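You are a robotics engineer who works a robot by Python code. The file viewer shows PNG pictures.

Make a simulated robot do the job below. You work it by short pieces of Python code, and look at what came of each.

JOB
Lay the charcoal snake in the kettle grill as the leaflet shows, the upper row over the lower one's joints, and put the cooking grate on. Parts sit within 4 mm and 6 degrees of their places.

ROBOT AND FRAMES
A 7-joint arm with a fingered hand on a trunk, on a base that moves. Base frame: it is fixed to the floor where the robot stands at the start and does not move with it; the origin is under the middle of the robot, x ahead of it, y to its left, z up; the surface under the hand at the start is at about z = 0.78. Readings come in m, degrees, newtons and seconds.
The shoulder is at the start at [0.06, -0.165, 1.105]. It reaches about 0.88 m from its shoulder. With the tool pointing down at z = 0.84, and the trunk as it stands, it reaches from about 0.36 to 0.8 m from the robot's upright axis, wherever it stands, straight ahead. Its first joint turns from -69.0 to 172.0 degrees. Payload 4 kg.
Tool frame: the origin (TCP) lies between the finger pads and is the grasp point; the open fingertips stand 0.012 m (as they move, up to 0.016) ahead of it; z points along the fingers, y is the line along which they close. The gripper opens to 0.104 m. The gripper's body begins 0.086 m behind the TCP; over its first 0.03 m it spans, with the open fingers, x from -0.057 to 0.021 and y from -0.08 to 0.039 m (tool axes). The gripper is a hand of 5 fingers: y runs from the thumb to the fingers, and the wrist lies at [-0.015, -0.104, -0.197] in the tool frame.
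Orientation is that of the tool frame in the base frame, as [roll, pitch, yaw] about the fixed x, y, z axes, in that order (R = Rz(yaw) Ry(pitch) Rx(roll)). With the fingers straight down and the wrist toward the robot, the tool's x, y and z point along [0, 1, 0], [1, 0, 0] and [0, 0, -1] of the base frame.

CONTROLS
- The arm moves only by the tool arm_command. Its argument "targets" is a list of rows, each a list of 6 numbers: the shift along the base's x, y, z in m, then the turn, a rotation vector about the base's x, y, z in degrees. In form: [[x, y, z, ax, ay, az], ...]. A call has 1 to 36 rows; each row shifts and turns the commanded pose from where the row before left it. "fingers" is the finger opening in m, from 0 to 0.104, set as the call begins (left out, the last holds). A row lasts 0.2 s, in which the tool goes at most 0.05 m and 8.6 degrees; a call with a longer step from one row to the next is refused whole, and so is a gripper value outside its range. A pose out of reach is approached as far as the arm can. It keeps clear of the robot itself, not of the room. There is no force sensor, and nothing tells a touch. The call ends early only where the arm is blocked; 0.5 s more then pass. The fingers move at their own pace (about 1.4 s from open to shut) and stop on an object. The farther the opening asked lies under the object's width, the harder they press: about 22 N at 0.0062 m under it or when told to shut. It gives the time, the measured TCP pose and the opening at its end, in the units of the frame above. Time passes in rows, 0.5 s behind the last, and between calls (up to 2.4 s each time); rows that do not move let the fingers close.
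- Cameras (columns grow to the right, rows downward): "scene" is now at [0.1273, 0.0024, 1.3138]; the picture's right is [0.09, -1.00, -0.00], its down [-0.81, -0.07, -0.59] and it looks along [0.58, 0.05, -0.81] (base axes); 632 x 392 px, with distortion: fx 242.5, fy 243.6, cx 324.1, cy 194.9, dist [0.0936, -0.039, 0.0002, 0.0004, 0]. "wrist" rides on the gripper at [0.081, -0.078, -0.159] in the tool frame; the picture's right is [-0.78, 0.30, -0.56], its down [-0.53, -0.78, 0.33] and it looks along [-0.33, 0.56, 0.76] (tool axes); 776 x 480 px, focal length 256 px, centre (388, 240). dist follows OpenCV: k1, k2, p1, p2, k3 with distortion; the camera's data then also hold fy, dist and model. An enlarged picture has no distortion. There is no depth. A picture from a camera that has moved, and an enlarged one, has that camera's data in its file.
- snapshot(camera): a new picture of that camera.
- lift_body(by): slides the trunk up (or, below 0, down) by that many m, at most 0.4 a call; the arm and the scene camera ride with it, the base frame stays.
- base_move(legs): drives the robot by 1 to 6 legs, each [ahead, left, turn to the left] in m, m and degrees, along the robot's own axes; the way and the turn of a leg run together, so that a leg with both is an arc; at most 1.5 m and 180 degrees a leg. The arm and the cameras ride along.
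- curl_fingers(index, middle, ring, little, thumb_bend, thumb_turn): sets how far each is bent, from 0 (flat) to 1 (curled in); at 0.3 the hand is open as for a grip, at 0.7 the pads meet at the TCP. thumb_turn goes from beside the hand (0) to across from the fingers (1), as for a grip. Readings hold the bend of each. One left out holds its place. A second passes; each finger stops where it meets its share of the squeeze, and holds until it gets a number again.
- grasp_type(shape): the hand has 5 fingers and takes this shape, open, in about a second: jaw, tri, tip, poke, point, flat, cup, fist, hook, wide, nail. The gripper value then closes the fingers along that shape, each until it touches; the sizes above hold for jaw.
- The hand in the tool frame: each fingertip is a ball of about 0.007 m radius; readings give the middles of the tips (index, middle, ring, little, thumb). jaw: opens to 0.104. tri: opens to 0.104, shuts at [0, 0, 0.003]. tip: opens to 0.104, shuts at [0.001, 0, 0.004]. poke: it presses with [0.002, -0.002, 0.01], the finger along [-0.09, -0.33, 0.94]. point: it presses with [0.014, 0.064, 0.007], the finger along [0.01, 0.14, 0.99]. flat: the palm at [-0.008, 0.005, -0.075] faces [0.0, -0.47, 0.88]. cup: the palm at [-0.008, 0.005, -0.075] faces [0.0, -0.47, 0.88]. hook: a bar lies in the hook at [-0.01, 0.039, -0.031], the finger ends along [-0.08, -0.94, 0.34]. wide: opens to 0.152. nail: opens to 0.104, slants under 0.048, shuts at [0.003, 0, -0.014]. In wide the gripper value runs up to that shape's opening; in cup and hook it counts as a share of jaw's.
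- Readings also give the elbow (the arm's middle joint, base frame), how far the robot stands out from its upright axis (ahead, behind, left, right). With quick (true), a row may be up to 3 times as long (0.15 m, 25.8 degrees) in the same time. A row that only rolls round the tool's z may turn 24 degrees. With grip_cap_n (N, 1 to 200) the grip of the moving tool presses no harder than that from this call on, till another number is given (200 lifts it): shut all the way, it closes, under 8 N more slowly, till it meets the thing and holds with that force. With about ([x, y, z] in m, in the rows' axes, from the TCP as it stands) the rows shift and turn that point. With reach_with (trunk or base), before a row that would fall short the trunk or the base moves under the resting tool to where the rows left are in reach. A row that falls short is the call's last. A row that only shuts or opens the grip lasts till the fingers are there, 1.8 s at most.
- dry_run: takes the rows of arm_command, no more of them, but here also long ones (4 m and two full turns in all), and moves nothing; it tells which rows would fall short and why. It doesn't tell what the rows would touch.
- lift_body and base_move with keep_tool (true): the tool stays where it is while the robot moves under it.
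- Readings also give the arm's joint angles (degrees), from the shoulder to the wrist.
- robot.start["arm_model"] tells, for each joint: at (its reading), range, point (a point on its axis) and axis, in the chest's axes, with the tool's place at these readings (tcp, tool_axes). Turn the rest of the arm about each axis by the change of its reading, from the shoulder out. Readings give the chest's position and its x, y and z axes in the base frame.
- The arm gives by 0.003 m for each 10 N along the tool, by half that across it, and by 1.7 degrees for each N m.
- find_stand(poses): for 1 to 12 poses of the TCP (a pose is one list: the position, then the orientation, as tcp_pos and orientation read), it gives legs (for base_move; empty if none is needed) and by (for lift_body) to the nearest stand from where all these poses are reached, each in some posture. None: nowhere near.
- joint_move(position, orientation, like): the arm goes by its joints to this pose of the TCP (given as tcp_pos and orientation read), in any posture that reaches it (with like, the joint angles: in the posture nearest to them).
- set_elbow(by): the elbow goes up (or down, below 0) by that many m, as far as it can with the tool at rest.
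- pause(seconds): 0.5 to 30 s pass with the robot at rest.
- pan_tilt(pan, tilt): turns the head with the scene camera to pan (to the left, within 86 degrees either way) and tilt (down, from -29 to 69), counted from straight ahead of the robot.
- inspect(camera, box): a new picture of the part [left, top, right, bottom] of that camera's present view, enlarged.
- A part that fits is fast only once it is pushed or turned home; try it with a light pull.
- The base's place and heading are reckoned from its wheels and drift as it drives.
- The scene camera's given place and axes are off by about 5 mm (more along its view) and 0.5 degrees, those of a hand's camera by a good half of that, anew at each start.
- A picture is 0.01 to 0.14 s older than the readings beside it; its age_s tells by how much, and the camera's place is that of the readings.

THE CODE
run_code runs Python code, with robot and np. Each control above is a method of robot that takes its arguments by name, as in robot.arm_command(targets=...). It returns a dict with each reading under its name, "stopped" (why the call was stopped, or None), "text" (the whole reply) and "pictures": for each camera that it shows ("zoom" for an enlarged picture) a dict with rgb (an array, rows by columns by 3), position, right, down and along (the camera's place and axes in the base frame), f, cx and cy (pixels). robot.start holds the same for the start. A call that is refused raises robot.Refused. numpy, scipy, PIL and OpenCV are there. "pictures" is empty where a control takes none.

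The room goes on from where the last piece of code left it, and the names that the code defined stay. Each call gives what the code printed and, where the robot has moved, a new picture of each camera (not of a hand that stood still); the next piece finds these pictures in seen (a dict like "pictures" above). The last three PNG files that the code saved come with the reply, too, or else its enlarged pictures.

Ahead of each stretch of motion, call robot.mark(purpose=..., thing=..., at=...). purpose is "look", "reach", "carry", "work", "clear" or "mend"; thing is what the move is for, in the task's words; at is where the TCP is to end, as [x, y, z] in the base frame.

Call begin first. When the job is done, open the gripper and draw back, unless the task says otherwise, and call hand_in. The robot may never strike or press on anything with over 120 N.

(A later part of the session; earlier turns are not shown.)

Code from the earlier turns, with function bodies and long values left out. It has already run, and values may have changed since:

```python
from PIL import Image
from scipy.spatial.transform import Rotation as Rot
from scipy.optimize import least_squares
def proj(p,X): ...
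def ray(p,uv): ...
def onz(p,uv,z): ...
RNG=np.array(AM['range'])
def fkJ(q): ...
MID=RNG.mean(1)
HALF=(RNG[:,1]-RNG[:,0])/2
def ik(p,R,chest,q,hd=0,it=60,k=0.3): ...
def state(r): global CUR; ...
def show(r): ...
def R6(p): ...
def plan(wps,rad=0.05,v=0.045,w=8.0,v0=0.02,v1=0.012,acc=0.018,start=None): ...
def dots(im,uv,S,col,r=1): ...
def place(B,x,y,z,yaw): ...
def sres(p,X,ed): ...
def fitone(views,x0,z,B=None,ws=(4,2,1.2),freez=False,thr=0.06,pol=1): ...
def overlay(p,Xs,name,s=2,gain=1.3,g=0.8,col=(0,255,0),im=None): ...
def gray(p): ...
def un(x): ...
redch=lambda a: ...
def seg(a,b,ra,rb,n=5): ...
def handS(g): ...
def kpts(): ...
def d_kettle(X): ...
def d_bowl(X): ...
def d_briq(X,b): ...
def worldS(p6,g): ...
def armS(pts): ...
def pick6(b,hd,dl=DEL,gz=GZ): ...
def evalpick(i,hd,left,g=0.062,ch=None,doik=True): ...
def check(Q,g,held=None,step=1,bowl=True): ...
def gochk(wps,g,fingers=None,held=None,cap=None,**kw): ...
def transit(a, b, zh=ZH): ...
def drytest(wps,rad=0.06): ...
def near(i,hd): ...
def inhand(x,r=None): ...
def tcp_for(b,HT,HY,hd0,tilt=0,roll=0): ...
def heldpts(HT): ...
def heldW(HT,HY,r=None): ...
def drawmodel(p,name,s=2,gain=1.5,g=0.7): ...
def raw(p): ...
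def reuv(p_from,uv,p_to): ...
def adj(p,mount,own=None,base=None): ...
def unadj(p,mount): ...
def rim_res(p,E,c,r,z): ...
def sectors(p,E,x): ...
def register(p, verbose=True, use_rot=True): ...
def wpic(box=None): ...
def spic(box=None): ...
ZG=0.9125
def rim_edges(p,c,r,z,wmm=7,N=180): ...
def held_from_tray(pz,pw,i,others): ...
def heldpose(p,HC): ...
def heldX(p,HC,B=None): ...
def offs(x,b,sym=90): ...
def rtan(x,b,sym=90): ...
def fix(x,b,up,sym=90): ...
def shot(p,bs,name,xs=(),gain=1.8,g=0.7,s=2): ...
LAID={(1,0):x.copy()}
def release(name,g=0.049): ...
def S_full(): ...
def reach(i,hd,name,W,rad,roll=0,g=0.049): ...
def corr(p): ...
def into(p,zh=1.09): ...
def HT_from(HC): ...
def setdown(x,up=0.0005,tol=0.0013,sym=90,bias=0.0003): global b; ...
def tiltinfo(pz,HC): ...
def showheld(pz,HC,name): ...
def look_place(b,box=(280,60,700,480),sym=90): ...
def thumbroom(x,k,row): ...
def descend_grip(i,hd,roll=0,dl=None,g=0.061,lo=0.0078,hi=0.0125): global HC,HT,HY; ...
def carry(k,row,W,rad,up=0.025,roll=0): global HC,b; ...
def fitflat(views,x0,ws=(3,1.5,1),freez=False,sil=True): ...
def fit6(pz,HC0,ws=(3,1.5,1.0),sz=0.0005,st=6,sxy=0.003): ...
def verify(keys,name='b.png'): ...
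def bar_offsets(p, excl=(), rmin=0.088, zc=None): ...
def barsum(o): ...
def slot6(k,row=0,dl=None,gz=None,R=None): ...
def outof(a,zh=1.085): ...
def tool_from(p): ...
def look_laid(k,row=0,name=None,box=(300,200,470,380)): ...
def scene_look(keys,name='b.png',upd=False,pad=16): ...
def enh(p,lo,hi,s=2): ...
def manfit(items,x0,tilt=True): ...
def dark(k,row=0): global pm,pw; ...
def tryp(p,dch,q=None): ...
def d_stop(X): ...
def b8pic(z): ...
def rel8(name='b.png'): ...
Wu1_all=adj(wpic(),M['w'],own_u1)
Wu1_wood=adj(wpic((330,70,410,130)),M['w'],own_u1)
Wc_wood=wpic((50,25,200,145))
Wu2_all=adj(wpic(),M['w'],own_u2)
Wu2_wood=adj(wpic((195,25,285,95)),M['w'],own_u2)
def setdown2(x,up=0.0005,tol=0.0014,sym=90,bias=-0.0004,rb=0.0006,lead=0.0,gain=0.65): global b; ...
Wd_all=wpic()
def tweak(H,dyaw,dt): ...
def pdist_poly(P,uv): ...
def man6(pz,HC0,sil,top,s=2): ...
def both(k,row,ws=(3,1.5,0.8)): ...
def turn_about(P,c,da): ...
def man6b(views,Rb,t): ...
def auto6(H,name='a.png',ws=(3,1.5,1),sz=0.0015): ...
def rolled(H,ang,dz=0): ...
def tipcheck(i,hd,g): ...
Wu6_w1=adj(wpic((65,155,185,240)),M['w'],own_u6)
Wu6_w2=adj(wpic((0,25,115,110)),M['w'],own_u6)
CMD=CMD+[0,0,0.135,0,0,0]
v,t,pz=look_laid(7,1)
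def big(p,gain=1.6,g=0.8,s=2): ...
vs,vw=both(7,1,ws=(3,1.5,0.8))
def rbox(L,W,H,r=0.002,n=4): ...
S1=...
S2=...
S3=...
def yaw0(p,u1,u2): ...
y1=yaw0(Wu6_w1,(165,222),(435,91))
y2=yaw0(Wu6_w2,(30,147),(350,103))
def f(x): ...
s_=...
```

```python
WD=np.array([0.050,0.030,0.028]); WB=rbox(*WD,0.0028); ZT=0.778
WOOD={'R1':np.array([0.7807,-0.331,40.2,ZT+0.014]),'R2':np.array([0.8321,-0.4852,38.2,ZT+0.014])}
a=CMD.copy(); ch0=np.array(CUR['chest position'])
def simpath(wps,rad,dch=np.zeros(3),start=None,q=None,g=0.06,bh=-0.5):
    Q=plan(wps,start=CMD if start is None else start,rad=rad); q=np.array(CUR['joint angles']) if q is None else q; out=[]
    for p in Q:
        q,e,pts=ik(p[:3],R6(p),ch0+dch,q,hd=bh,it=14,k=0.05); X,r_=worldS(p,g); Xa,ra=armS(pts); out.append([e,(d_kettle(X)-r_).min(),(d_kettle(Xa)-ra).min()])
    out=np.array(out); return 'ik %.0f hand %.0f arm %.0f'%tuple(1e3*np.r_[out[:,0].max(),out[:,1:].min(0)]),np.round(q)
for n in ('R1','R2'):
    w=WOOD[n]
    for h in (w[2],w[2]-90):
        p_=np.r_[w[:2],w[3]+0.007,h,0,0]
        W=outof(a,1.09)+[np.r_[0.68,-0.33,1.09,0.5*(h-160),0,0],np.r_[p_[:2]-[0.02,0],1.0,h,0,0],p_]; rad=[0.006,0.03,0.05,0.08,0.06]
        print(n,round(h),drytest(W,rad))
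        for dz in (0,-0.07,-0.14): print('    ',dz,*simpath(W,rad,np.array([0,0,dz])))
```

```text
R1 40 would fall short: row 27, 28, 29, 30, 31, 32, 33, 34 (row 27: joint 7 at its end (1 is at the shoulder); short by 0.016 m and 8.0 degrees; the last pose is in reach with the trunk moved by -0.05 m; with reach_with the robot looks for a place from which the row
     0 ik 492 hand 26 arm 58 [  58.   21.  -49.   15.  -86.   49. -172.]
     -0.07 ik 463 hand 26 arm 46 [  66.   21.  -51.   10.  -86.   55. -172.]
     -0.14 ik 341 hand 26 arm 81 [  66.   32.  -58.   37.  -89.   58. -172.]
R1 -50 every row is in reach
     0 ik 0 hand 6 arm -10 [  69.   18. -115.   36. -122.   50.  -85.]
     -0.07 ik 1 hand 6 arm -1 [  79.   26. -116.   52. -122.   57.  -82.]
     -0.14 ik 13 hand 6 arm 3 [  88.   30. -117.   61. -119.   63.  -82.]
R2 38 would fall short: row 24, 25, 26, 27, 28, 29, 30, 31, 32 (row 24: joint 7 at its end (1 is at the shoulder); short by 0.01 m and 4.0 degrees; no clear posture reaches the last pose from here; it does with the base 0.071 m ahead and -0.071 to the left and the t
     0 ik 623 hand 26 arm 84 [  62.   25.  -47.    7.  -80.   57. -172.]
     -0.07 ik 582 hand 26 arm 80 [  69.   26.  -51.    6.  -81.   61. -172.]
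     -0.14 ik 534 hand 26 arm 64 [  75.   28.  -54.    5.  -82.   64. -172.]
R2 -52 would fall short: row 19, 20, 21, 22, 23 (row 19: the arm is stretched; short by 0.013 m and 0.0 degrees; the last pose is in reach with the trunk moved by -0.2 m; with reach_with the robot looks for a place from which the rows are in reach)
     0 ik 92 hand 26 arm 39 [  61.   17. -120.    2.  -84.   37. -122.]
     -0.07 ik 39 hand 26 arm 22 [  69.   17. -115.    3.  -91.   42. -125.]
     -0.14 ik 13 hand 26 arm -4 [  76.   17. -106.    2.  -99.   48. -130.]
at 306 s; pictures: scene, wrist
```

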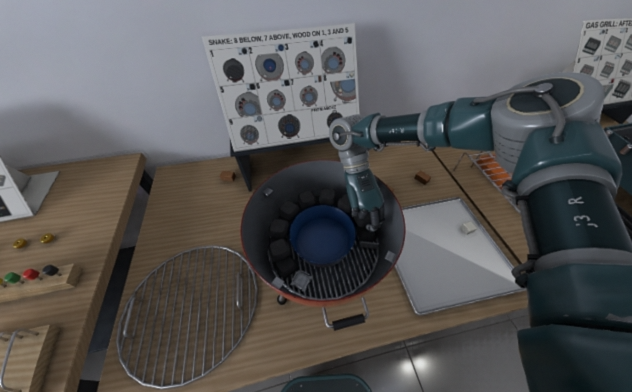

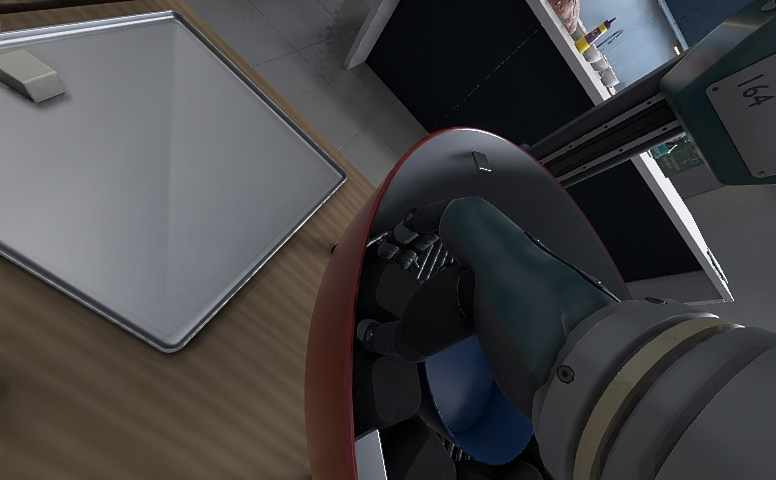

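```python
big(Wu1_wood).save('a.png'); big(Wu2_wood).save('b.png'); big(robot.start['pictures']['scene'],1.5,0.8).save('c.png')
```

```text
at 306 s; pictures: a.png, b.png, c.png
```

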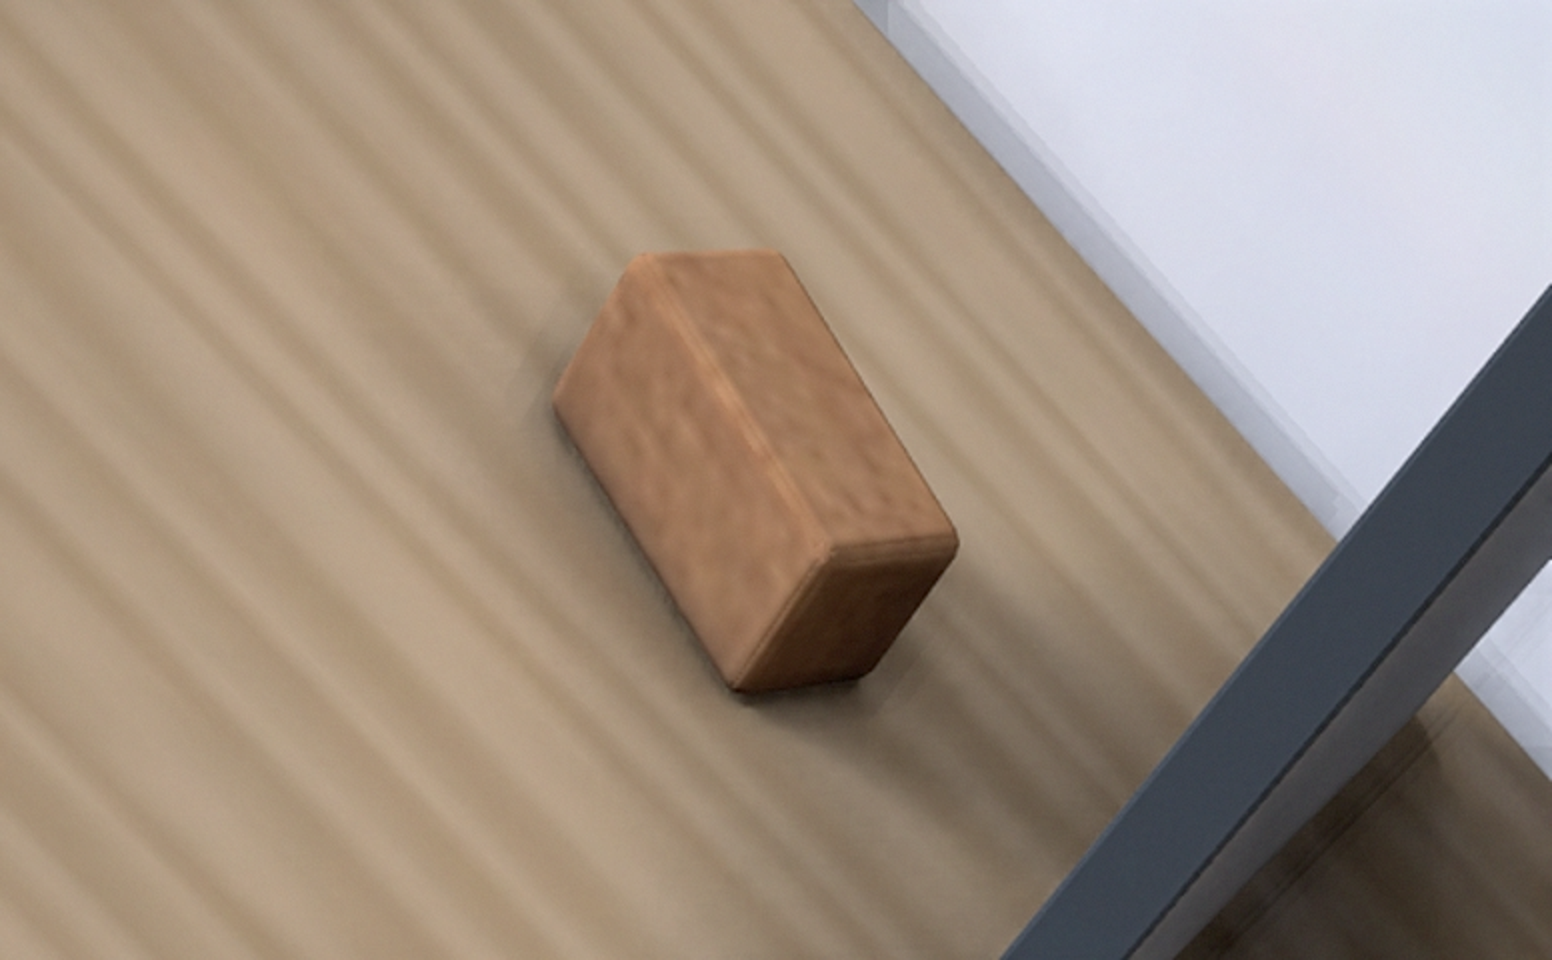

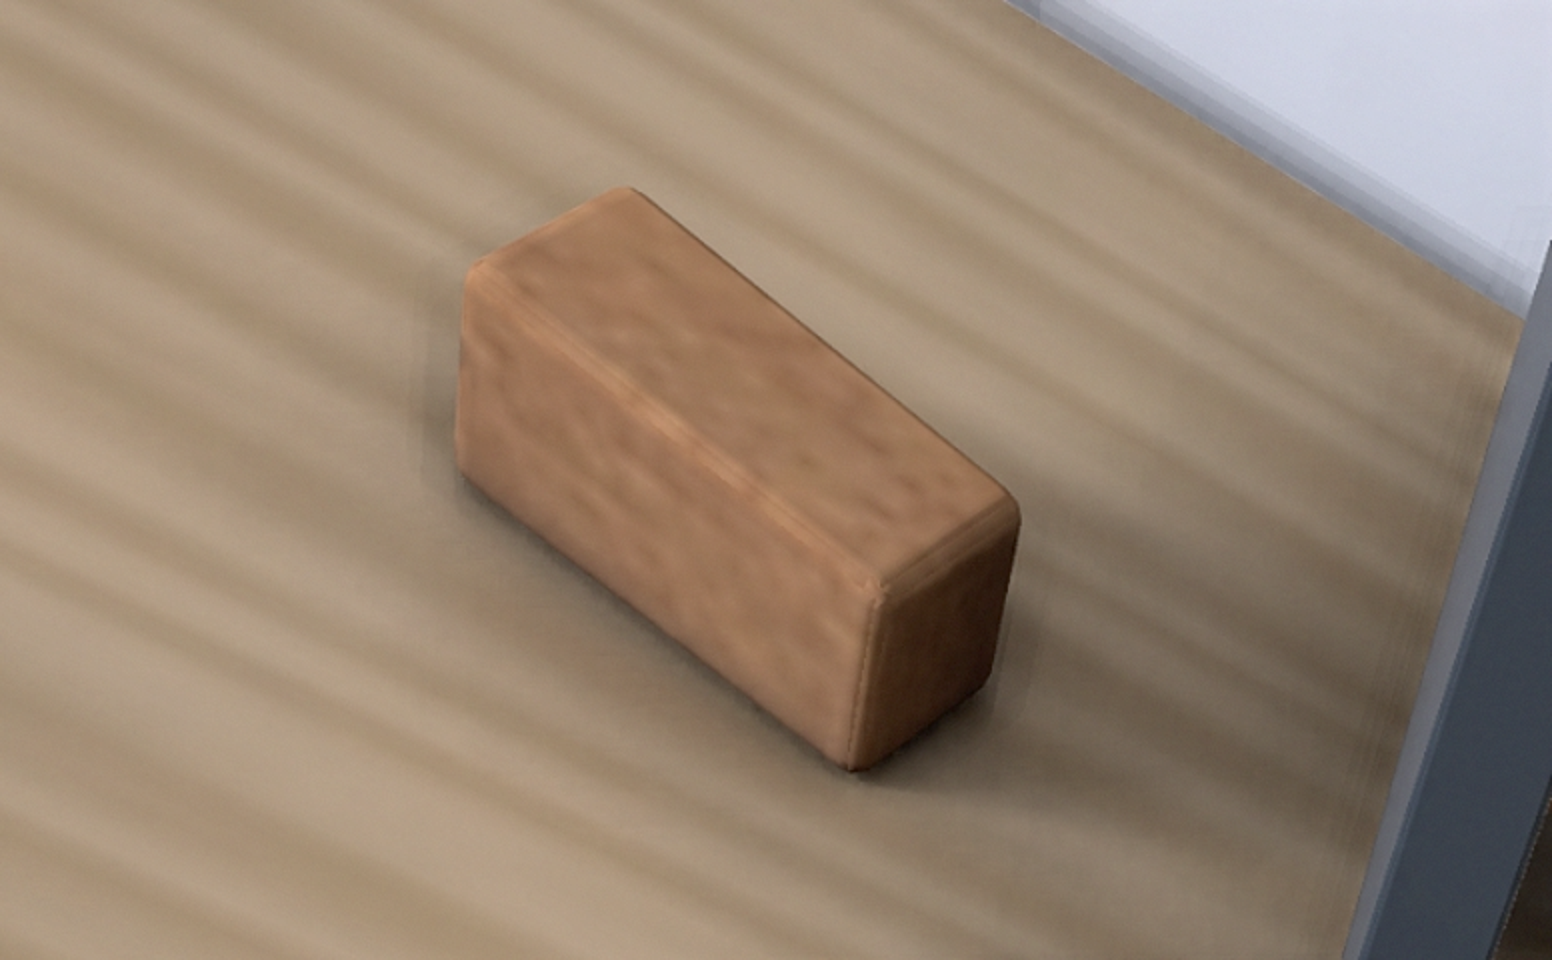

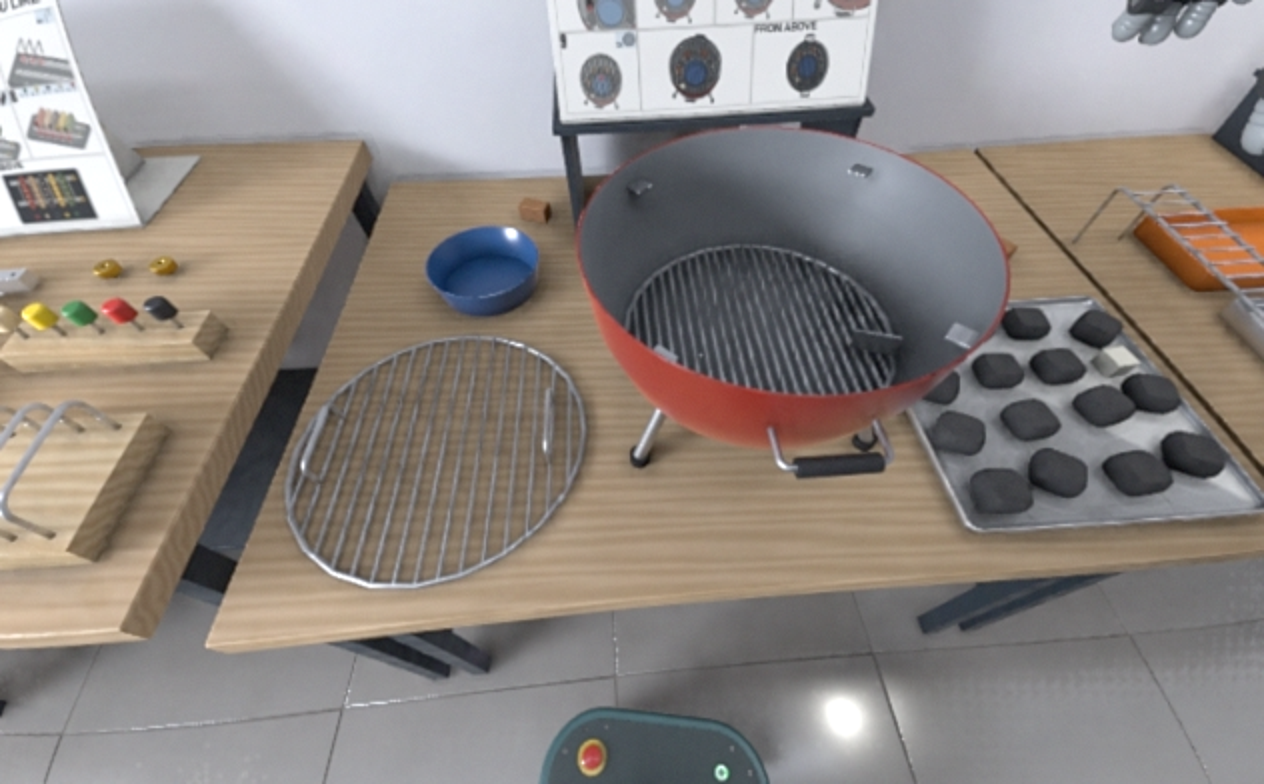

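```python
SL1=[(555,400),(595,325),(638,257),(700,251),(775,251),(850,358),(900,437),(958,540),(915,612),(868,676),(800,686),(738,691),(650,556),(590,463)]
SL2=[(456,450),(461,360),(467,278),(550,226),(628,187),(750,280),(900,402),(1018,505),(1005,590),(988,680),(920,727),(853,771),(700,652),(560,545),(464,474)]
c0=onz(Wu2_wood,(370,195),0.80)[0]; y0=yaw0(Wu2_wood,(314,94),(508,252)); print(c0,y0)
def f(x):
    return np.r_[np.concatenate([pdist_poly(np.array(S)/2,proj(p,place(WB,x[0],x[1],x[3],x[2])+d)) for p,S,d in ((Wu1_wood,SL1,x[4:7]),(Wu2_wood,SL2,-x[4:7]))]),x[4:7]/0.001,(x[3]-0.792)/0.0015]
s_=least_squares(f,np.r_[c0[:2],y0[0],0.792,0,0,0],x_scale=[.001,.001,1,.001,.001,.001,.001]); print(np.round(s_.x,4),np.round(s_.fun,1))
WOOD['L']=np.r_[s_.x[:2],s_.x[2]%180,ZT+0.014]
S0=robot.start['pictures']['scene']
print('feet',onz(S0,(445/2,677/2),0),onz(S0,(488/2,672/2),0),onz(S0,(925/2,632/2),0),onz(S0,(965/2,629/2),0))
print('table corner',onz(S0,(207/2,645/2),0.778),onz(S0,(393/2,183/2),0.778),'edge',onz(S0,(600/2,603/2),0.778),onz(S0,(1100/2,567/2),0.778))
print('base front',[onz(S0,(610/2,709/2),z)[0] for z in (0.1,0.2,0.3)])
Snow=spic(); print('leg foot',onz(Wu2_all,(277,127),0.778),'table back',onz(Wu2_all,(222,3),0.778),onz(Wu2_all,(450,146),0.778))
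big(Wu2_all,1.5).save('a.png'); big(Wu1_all,1.5).save('b.png'); big(Snow,1.3).save('c.png')
```

```text
[0.8959 0.278  0.8   ] (np.float64(-99.74988174465145), np.float64(0.048052722728731706))
[   0.8957    0.2761 -100.297     0.7893    0.0002   -0.0001    0.0005] [ 0.1  0.2  0.1  0.1 -0.4 -0.3  0.1 -1.  -0.4  0.6  0.2 -0.  -1.3 -0.3  0.6  0.7  0.2 -1.5  0.2 -0.8 -0.2  0.  -0.8  1.  -0.7  0.6 -2.4 -1.4  0.9  0.2 -0.1
  0.5 -1.8]
feet [[0.2287 0.4828 0.    ]] [[0.2448 0.3882 0.    ]] [[ 0.4221 -0.6299  0.    ]] [[ 0.4391 -0.7241  0.    ]]
table corner [[0.1789 0.4315 0.778 ]] [[0.9482 0.5595 0.778 ]] edge [[0.2418 0.0638 0.778 ]] [[ 0.3289 -0.4461  0.778 ]]
base front [array([0.1927, 0.0911, 0.1   ]), array([0.1873, 0.0838, 0.2   ]), array([0.1819, 0.0765, 0.3   ])]
leg foot [[0.8223 0.1816 0.778 ]] table back [[1.0125 0.3505 0.778 ]] [[ 1.1001 -0.2136  0.778 ]]
at 306 s; pictures: a.png, b.png, c.png
```

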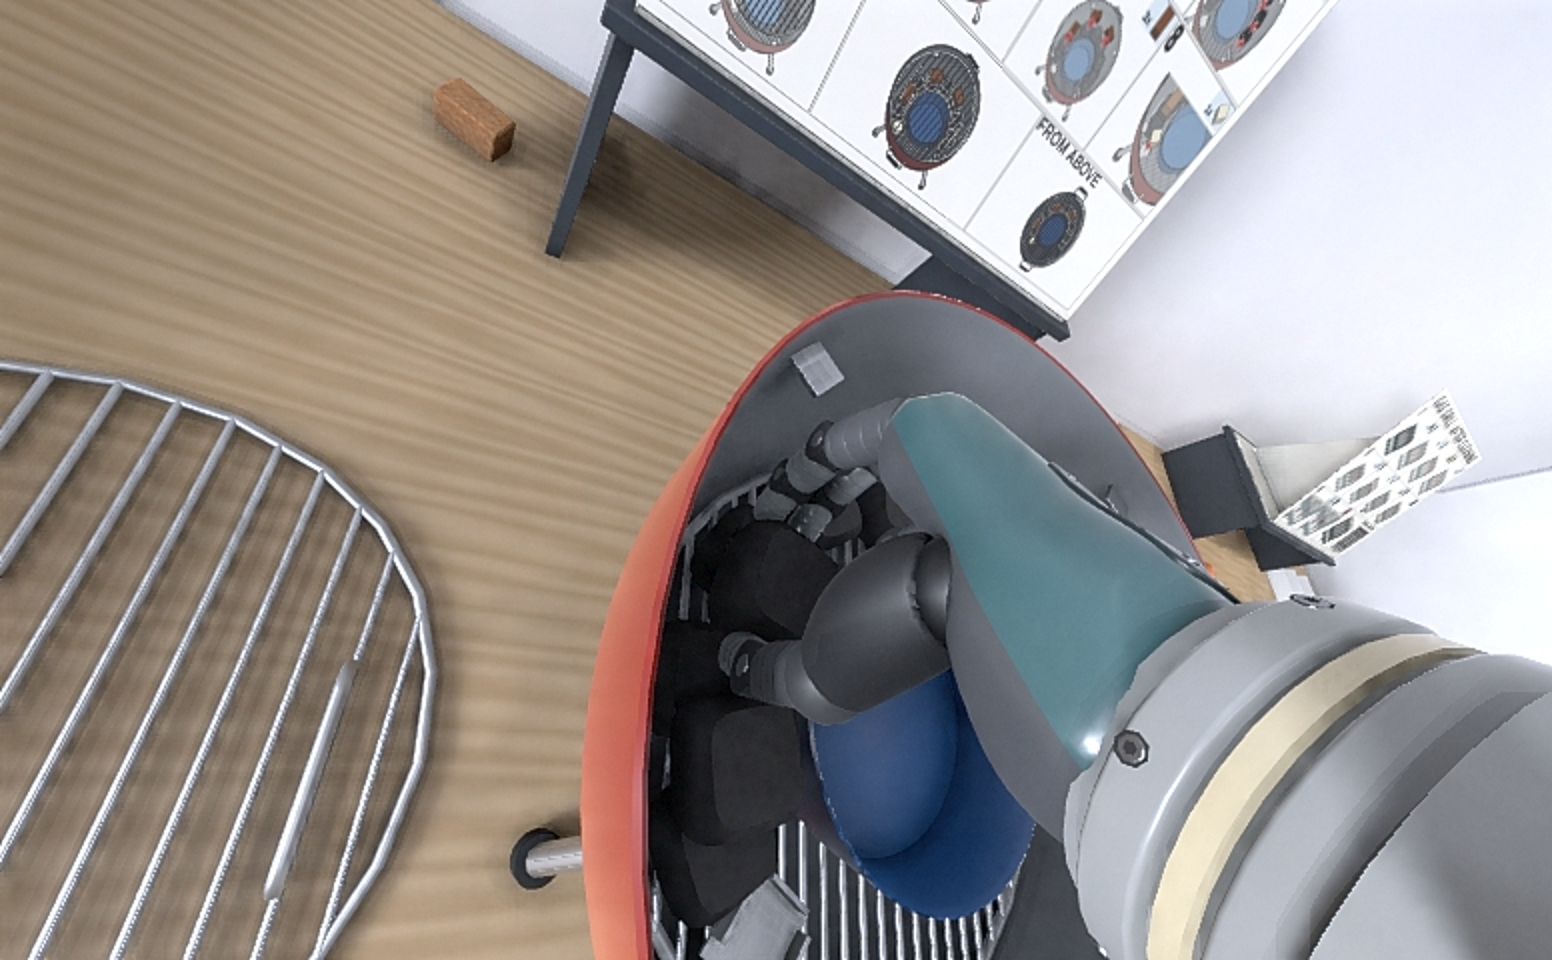

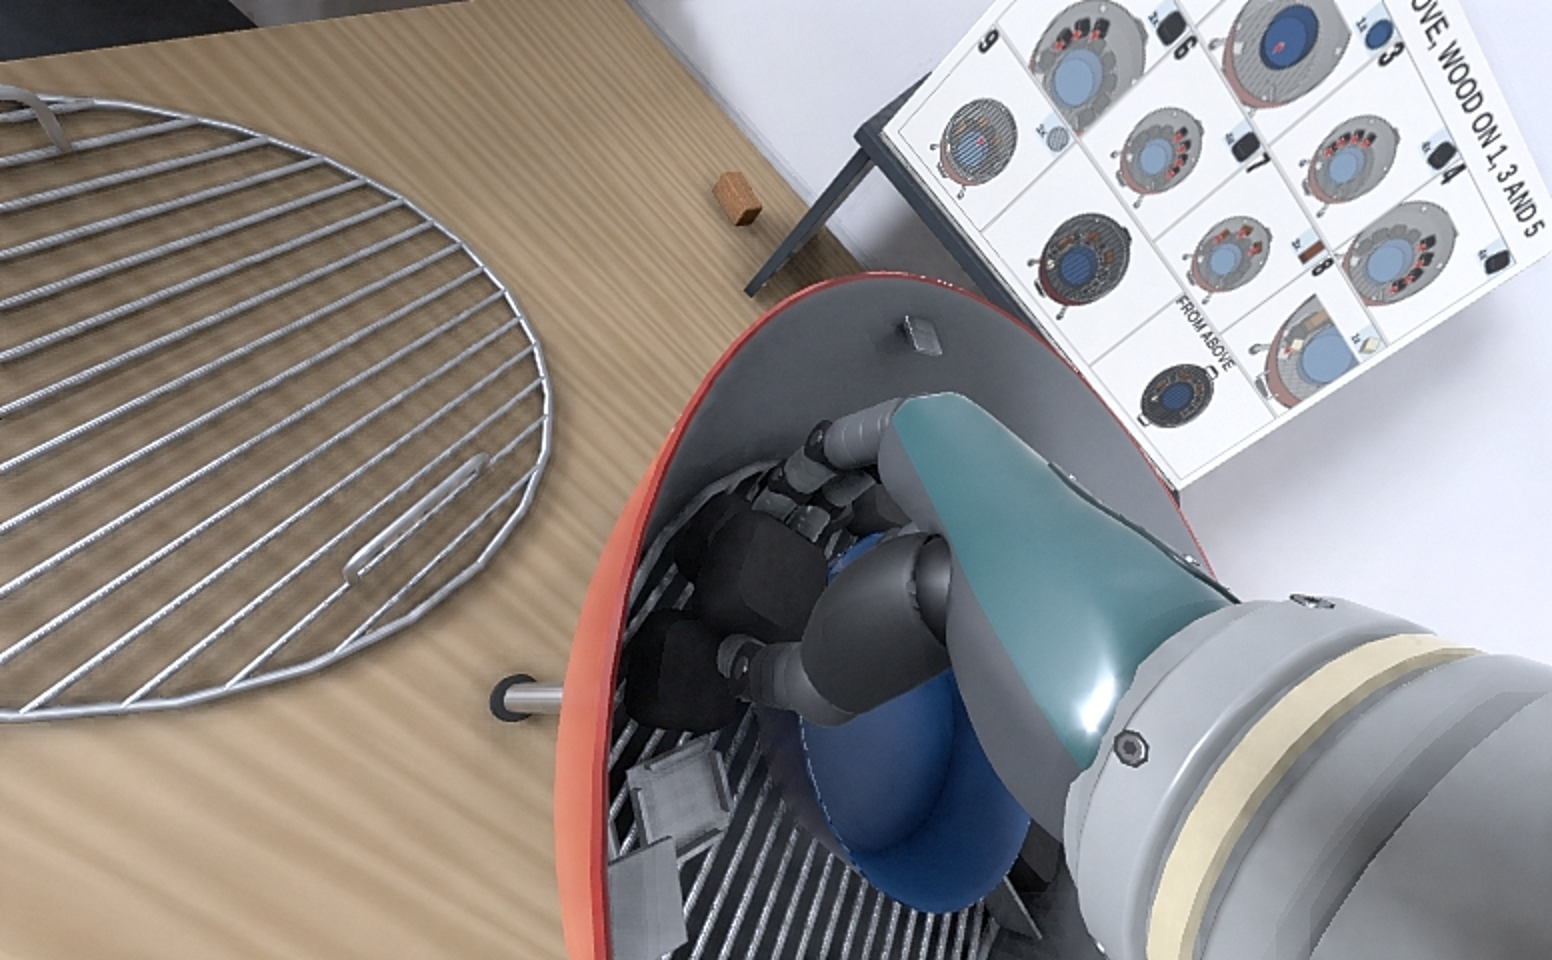

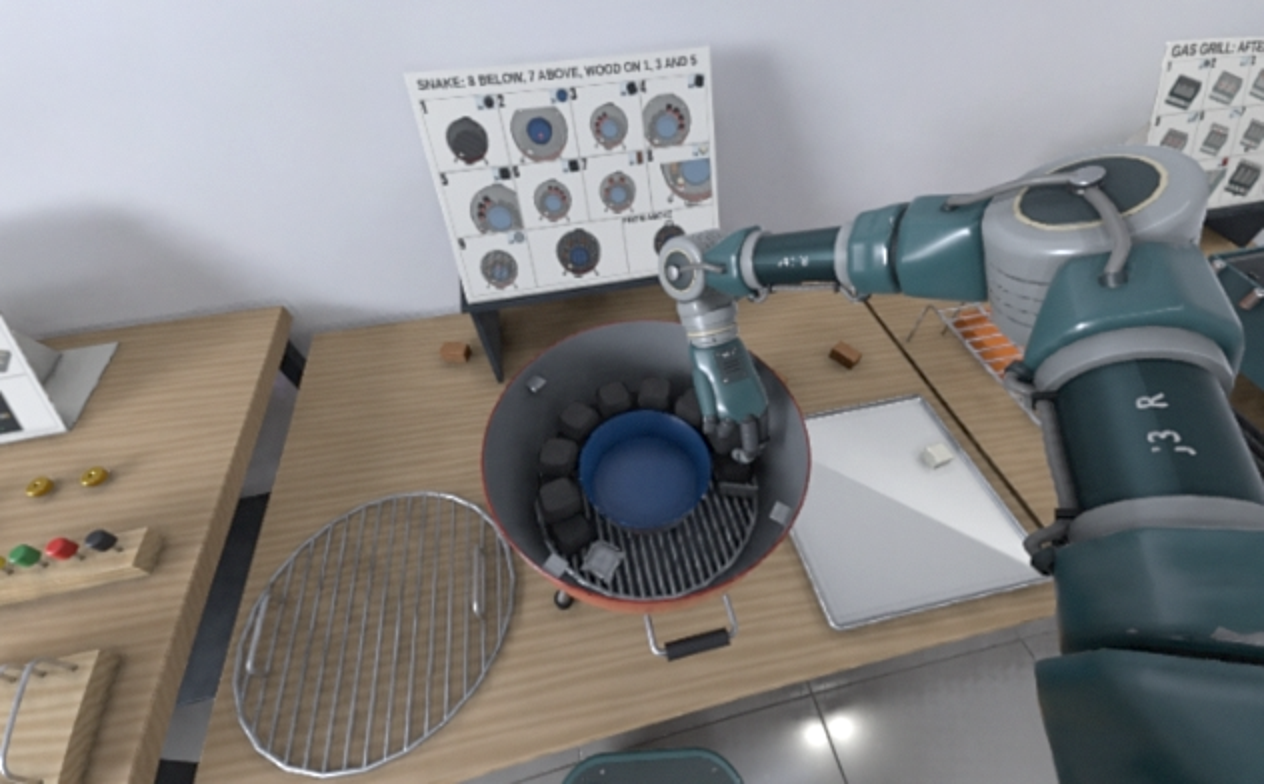

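```python
def tri3(L):
    A=np.zeros((3,3)); c=np.zeros(3)
    for p,uv in L:
        d=ray(p,np.array(uv)/2)[0]; d=d/np.linalg.norm(d); Pm=np.eye(3)-np.outer(d,d); A+=Pm; c+=Pm@np.array(p['position'])
    return np.linalg.solve(A,c)
print('shelf FL',tri3([(Wu2_all,(604,18)),(Wu1_all,(855,135)),(Snow,(460,308))]))
print('board BL',tri3([(Wu2_all,(637,8)),(Wu1_all,(884,133)),(Snow,(468,303))]))
print('board BR',tri3([(Wu2_all,(1066,315)),(Wu1_all,(1178,485))]),'TR',tri3([(Wu1_all,(1552,232)),(Snow,(709,47))]))
print('leg foot',tri3([(Wu2_all,(553,254)),(Wu1_all,(750,294)),(Snow,(502,381))]))
ims=[]
for n,p in (('a.png',Wd_all),('b.png',wpic())):
    im=np.array(big(p,1.8,0.7)); a_=np.linspace(0,2*np.pi,60)
    for z in (0.6,0.8,1.0):
        for r_,col in ((0.0,(255,255,0)),(0.06,(0,255,0)),(0.12,(255,0,0))):
            dots(im,proj(p,np.c_[0.0756+r_*np.cos(a_),-0.065+r_*np.sin(a_),z+0*a_]),2,col,2)
    Image.fromarray(im).save(n)
```

```text
shelf FL [0.8235 0.1987 0.9627]
board BL [0.8127 0.1806 0.9837]
board BR [ 0.8903 -0.2278  0.9854] TR [ 1.0481 -0.2047  1.239 ]
leg foot [0.8248 0.1817 0.7763]
at 306 s; pictures: a.png, b.png
```

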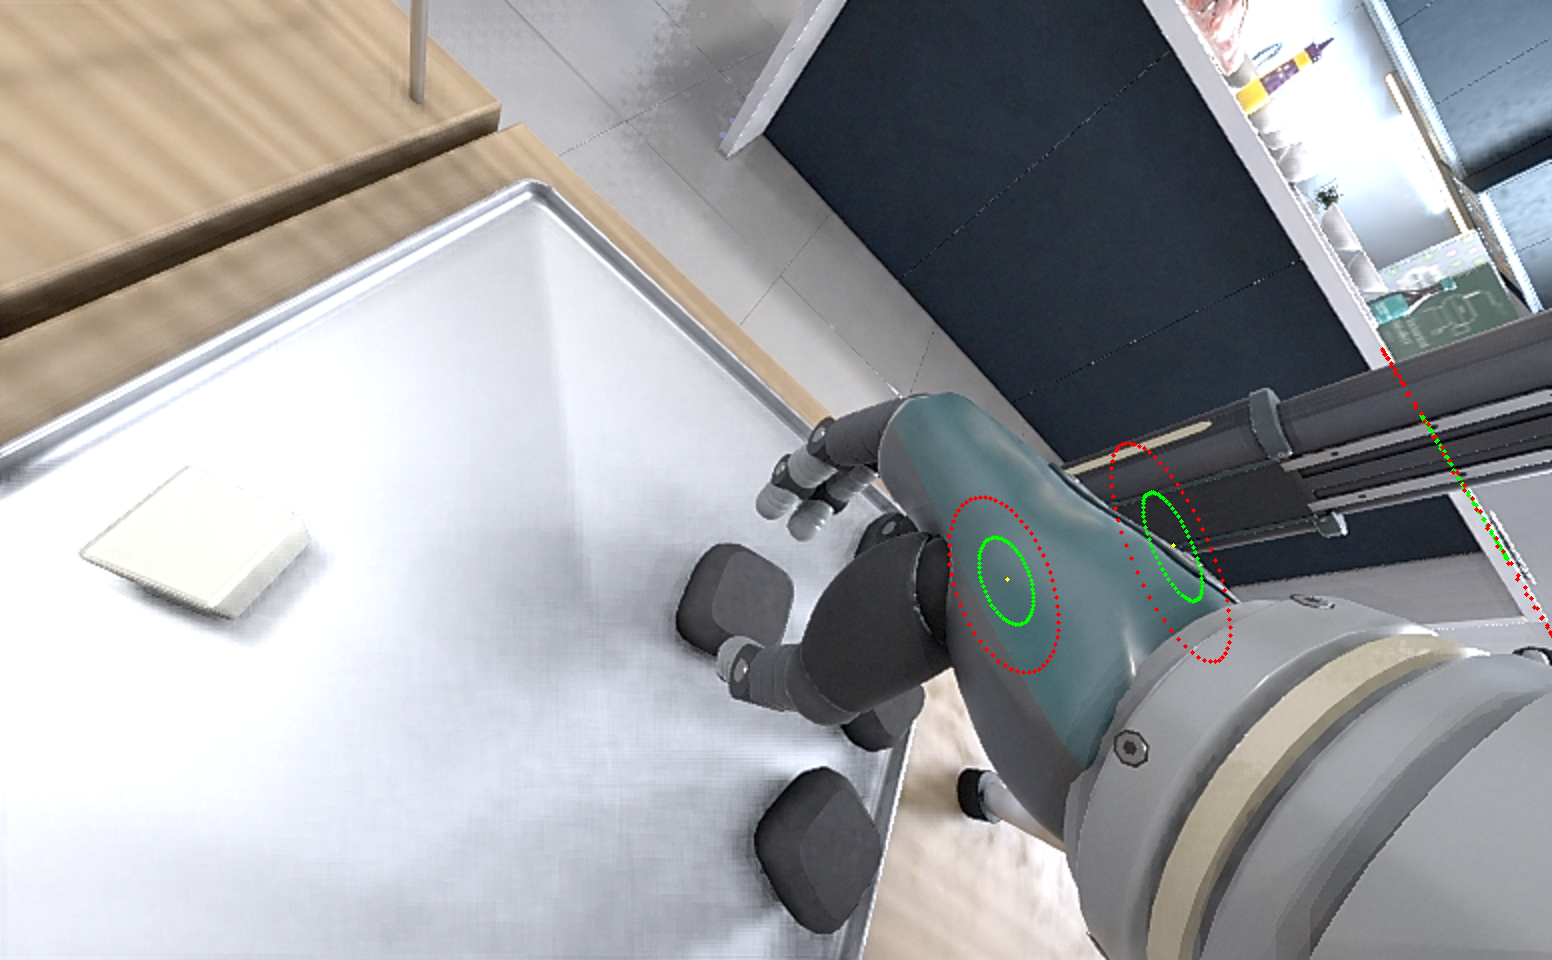

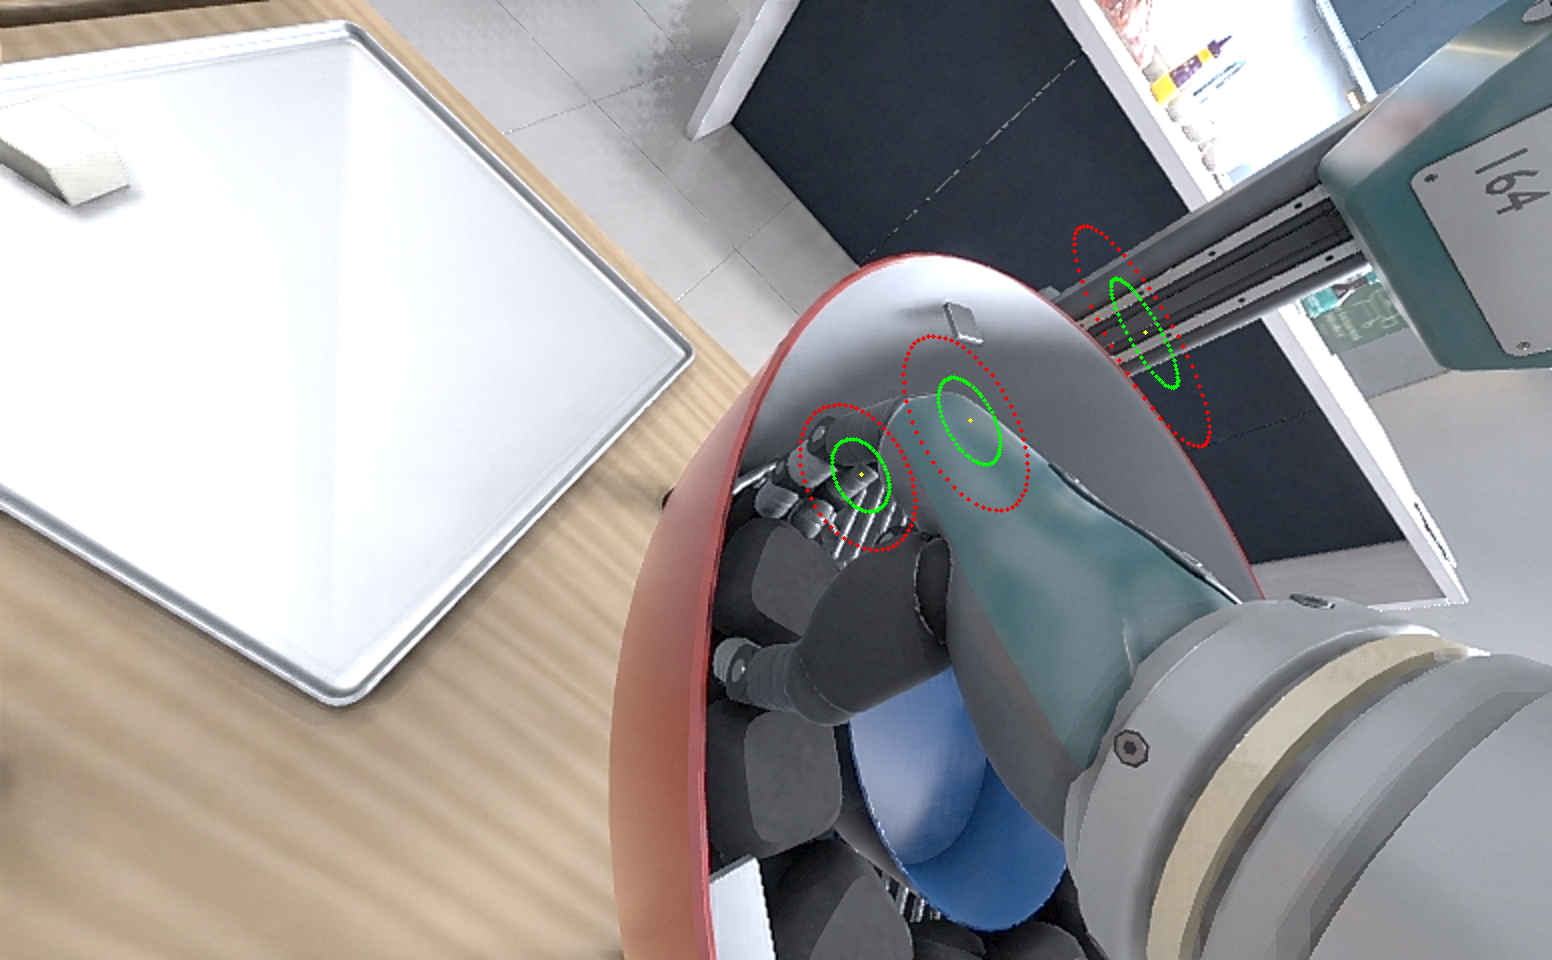

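```python
def ik2(p,R,chest,q,hd=0,it=40,j3=-122):
    Rc=Rot.from_euler('z',hd,degrees=True).as_matrix(); p=Rc.T@(np.array(p)-chest); R=Rc.T@R; q=np.array(q,float)
    for i in range(it):
        pp_,RR,pts,J=fkJ(q); e=np.r_[p-pp_,Rot.from_matrix(R@RR.T).as_rotvec()*0.3]; J=J.copy(); J[3:]*=0.3
        Ji=J.T@np.linalg.inv(J@J.T+1e-4*np.eye(6)); u=(q-MID)/HALF; g=-(u**9)*0.1; g[2]+=np.radians(j3-q[2])*0.6
        if i>=it-5: g*=0
        dq=Ji@e+(np.eye(7)-Ji@J)@g; m=np.abs(dq).max()
        if m>0.3: dq*=0.3/m
        q=np.clip(q+np.degrees(dq),RNG[:,0],RNG[:,1])
    pp_,RR,pts,J=fkJ(q); return q,np.linalg.norm(p-pp_)+0.3*Rot.from_matrix(R@RR.T).magnitude(),pts@Rc.T+chest
def evalpose(p,B,cz=1.295,g=0.045):
    rel=p[3]-B[2]; qs=np.array([88,20,-120,80,np.interp(rel,[-200,-100,-40,20],[-60,-88,-115,-145]),85,np.interp(rel,[-200,-100,-40,20],[40,-20,-48,-80])])
    q,e,pts=ik2(p[:3],R6(p),np.r_[B[0]+0.004,B[1],cz],qs,hd=B[2]); Xa,ra=armS(pts); X,r_=worldS(p,g)
    return e,(d_kettle(Xa)-ra).min(),(d_kettle(X)-r_).min(),np.minimum(q-RNG[:,0],RNG[:,1]-q).min(),q
def show(p,B,cz=1.295,n=''):
    e,da,dh,m,q=evalpose(p,B,cz); print('  ',n,'ik %.0f arm %.0f hand %.0f margin %.0f'%(e*1e3,da*1e3,dh*1e3,m),np.round(q))
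def wslot(k): 
    bb=slot6(k,1)[0]; return np.r_[bb[:2],bb[2]-90,ZG+0.060+0.014]
pL=np.r_[WOOD['L'][:2],0.799,WOOD['L'][2]-90,0,0]
for B in ((0.11,0.12,35),(0.11,0.12,45),(0.11,0.12,55),(0.10,0.15,50)):
    print(B); show(pL,B); show(pL,B,1.22)
P={'R1w':np.r_[WOOD['R1'][:2],0.799,-49.8,0,0],'R2w':np.r_[WOOD['R2'][:2],0.799,-51.8,0,0],'R1l':np.r_[WOOD['R1'][:2],0.799,40.2,0,0],'R2l':np.r_[WOOD['R2'][:2],0.799,38.2,0,0]}
for k,hs in ((1,(-70.2,19.8)),(3,(-130.2,49.8,-40.2)),(5,(-10.2,-100.2))):
    for h in hs: P['U%d %.0f'%(k,h)]=np.r_[wslot(k)[:2],0.994,h,0,0]
for B in ((0.16,-0.17,0),(0.16,-0.2,10),(0.17,-0.25,10),(0.15,-0.25,20)):
    print(B)
    for n,p_ in P.items(): show(p_,B,n=n)
```

```text
(0.11, 0.12, 35)
    ik 8 arm 57 hand 206 margin 10 [  66.   13. -122.   12.  -98.   38. -110.]
    ik 0 arm 43 hand 206 margin 26 [  78.   25. -121.   39. -111.   46.  -97.]
(0.11, 0.12, 45)
    ik 0 arm 75 hand 206 margin 26 [  69.   32. -121.   33. -110.   39.  -94.]
    ik 0 arm 55 hand 206 margin 26 [  80.   41. -121.   51. -116.   47.  -90.]
(0.11, 0.12, 55)
    ik 0 arm 90 hand 206 margin 26 [  69.   48. -121.   44. -116.   38.  -85.]
    ik 0 arm 64 hand 206 margin 26 [  80.   56. -121.   59. -120.   47.  -85.]
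(0.1, 0.15, 50)
    ik 0 arm 88 hand 206 margin 26 [  69.   44. -121.   40. -114.   37.  -90.]
    ik 0 arm 62 hand 206 margin 26 [  80.   52. -121.   56. -118.   45.  -89.]
(0.16, -0.17, 0)
   R1w ik 0 arm 24 hand 12 margin 26 [  74.   21. -121.   68. -131.   65.  -57.]
   R2w ik 0 arm 149 hand 161 margin 26 [  73.   28. -121.   49. -124.   49.  -76.]
   R1l ik 0 arm 140 hand 67 margin 3 [  84.   28. -144.   65. -159.   -8.  -96.]
   R2l ik 1 arm 181 hand 221 margin 0 [  69.   27. -143.   20. -164.  -41.  -89.]
   U1 -70 ik 54 arm 112 hand 16 margin 0 [  98.  -23. -112.   87.  -80.  101.    1.]
   U1 20 ik 0 arm 113 hand 37 margin 10 [ 105.  -13. -118.  120. -128.   74.  -54.]
   U3 -130 ik 9 arm 111 hand -8 margin 0 [  93.  -23. -119.   51.  -56.  104.   19.]
   U3 50 ik 0 arm 177 hand -4 margin 27 [ 102.    7. -120.  109. -131.   41. -103.]
   U3 -40 ik 0 arm 113 hand 31 margin 5 [ 103.  -18. -119.   90.  -98.   88.  -33.]
   U5 -10 ik 0 arm 171 hand 19 margin 26 [ 102.   10. -121.  113. -125.   76.  -56.]
   U5 -100 ik 0 arm 113 hand 23 margin 15 [  99.   -8. -121.   77.  -73.   98.   -3.]
(0.16, -0.2, 10)
   R1w ik 0 arm 25 hand 12 margin 26 [  75.   31. -121.   74. -132.   68.  -51.]
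   R2w ik 0 arm 163 hand 161 margin 26 [  73.   41. -121.   60. -128.   52.  -67.]
   R1l ik 0 arm 146 hand 67 margin 6 [  84.   40. -141.   73. -140.   -2. -117.]
   R2l ik 0 arm 231 hand 221 margin 0 [  75.   43. -140.   43. -164.  -29.  -94.]
   U1 -70 ik 8 arm 111 hand 16 margin 0 [ 101.  -23. -117.   85.  -74.   97.    2.]
   U1 20 ik 0 arm 113 hand 37 margin 14 [ 105.   -9. -119.  119. -126.   75.  -50.]
   U3 -130 ik 0 arm 111 hand -8 margin 7 [  94.  -16. -121.   53.  -52.  102.   22.]
   U3 50 ik 0 arm 174 hand -4 margin 27 [ 101.   14. -120.  111. -133.   45.  -99.]
   U3 -40 ik 0 arm 113 hand 31 margin 11 [ 102.  -12. -120.   90.  -96.   89.  -30.]
   U5 -10 ik 0 arm 169 hand 19 margin 26 [ 101.   16. -121.  115. -125.   80.  -52.]
   U5 -100 ik 0 arm 113 hand 23 margin 17 [  99.    0. -122.   79.  -72.   98.    2.]
(0.17, -0.25, 10)
   R1w ik 0 arm 25 hand 12 margin 26 [  75.   25. -121.   74. -130.   71.  -48.]
   R2w ik 0 arm 171 hand 161 margin 26 [  74.   38. -121.   64. -129.   57.  -62.]
   R1l ik 0 arm 148 hand 67 margin 24 [  75.   42. -123.   77. -121.   10. -144.]
   R2l ik 0 arm 266 hand 221 margin 0 [  79.   43. -141.   55. -164.  -19.  -93.]
   U1 -70 ik 85 arm 112 hand 16 margin 0 [  94.  -23. -112.   73.  -79.  105.   -0.]
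   U1 20 ik 0 arm 113 hand 37 margin 7 [ 105.  -16. -117.  110. -121.   75.  -53.]
   U3 -130 ik 40 arm 111 hand -8 margin 0 [  89.  -23. -118.   37.  -55.  108.   20.]
   U3 50 ik 0 arm 176 hand -4 margin 27 [ 102.    5. -120.  105. -129.   45.  -96.]
   U3 -40 ik 0 arm 113 hand 31 margin 4 [ 100.  -19. -119.   80.  -94.   91.  -32.]
   U5 -10 ik 0 arm 171 hand 19 margin 26 [ 102.    7. -121.  109. -120.   80.  -50.]
   U5 -100 ik 0 arm 113 hand 23 margin 15 [  98.   -8. -122.   71.  -69.  100.    1.]
(0.15, -0.25, 20)
   R1w ik 0 arm 25 hand 12 margin 26 [  74.   37. -121.   76. -130.   70.  -46.]
   R2w ik 0 arm 170 hand 161 margin 26 [  73.   49. -121.   66. -128.   55.  -61.]
   R1l ik 0 arm 148 hand 67 margin 23 [  75.   53. -124.   78. -124.    8. -141.]
   R2l ik 0 arm 257 hand 221 margin 0 [  76.   54. -138.   54. -164.  -20.  -95.]
   U1 -70 ik 0 arm 111 hand 16 margin 3 [ 100.  -20. -119.   78.  -71.   98.    0.]
   U1 20 ik 0 arm 113 hand 37 margin 18 [ 105.   -5. -120.  114. -122.   76.  -51.]
   U3 -130 ik 0 arm 111 hand -8 margin 11 [  92.  -12. -121.   46.  -51.  104.   22.]
   U3 50 ik 0 arm 173 hand -4 margin 26 [ 100.   18. -121.  108. -132.   48.  -97.]
   U3 -40 ik 0 arm 113 hand 31 margin 16 [ 101.   -7. -121.   84.  -95.   91.  -30.]
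   U5 -10 ik 0 arm 168 hand 19 margin 26 [ 101.   21. -121.  112. -122.   82.  -50.]
   U5 -100 ik 0 arm 113 hand 23 margin 16 [  98.    5. -122.   76.  -70.   99.    4.]
at 306 s; pictures: none, as the robot has not moved
```

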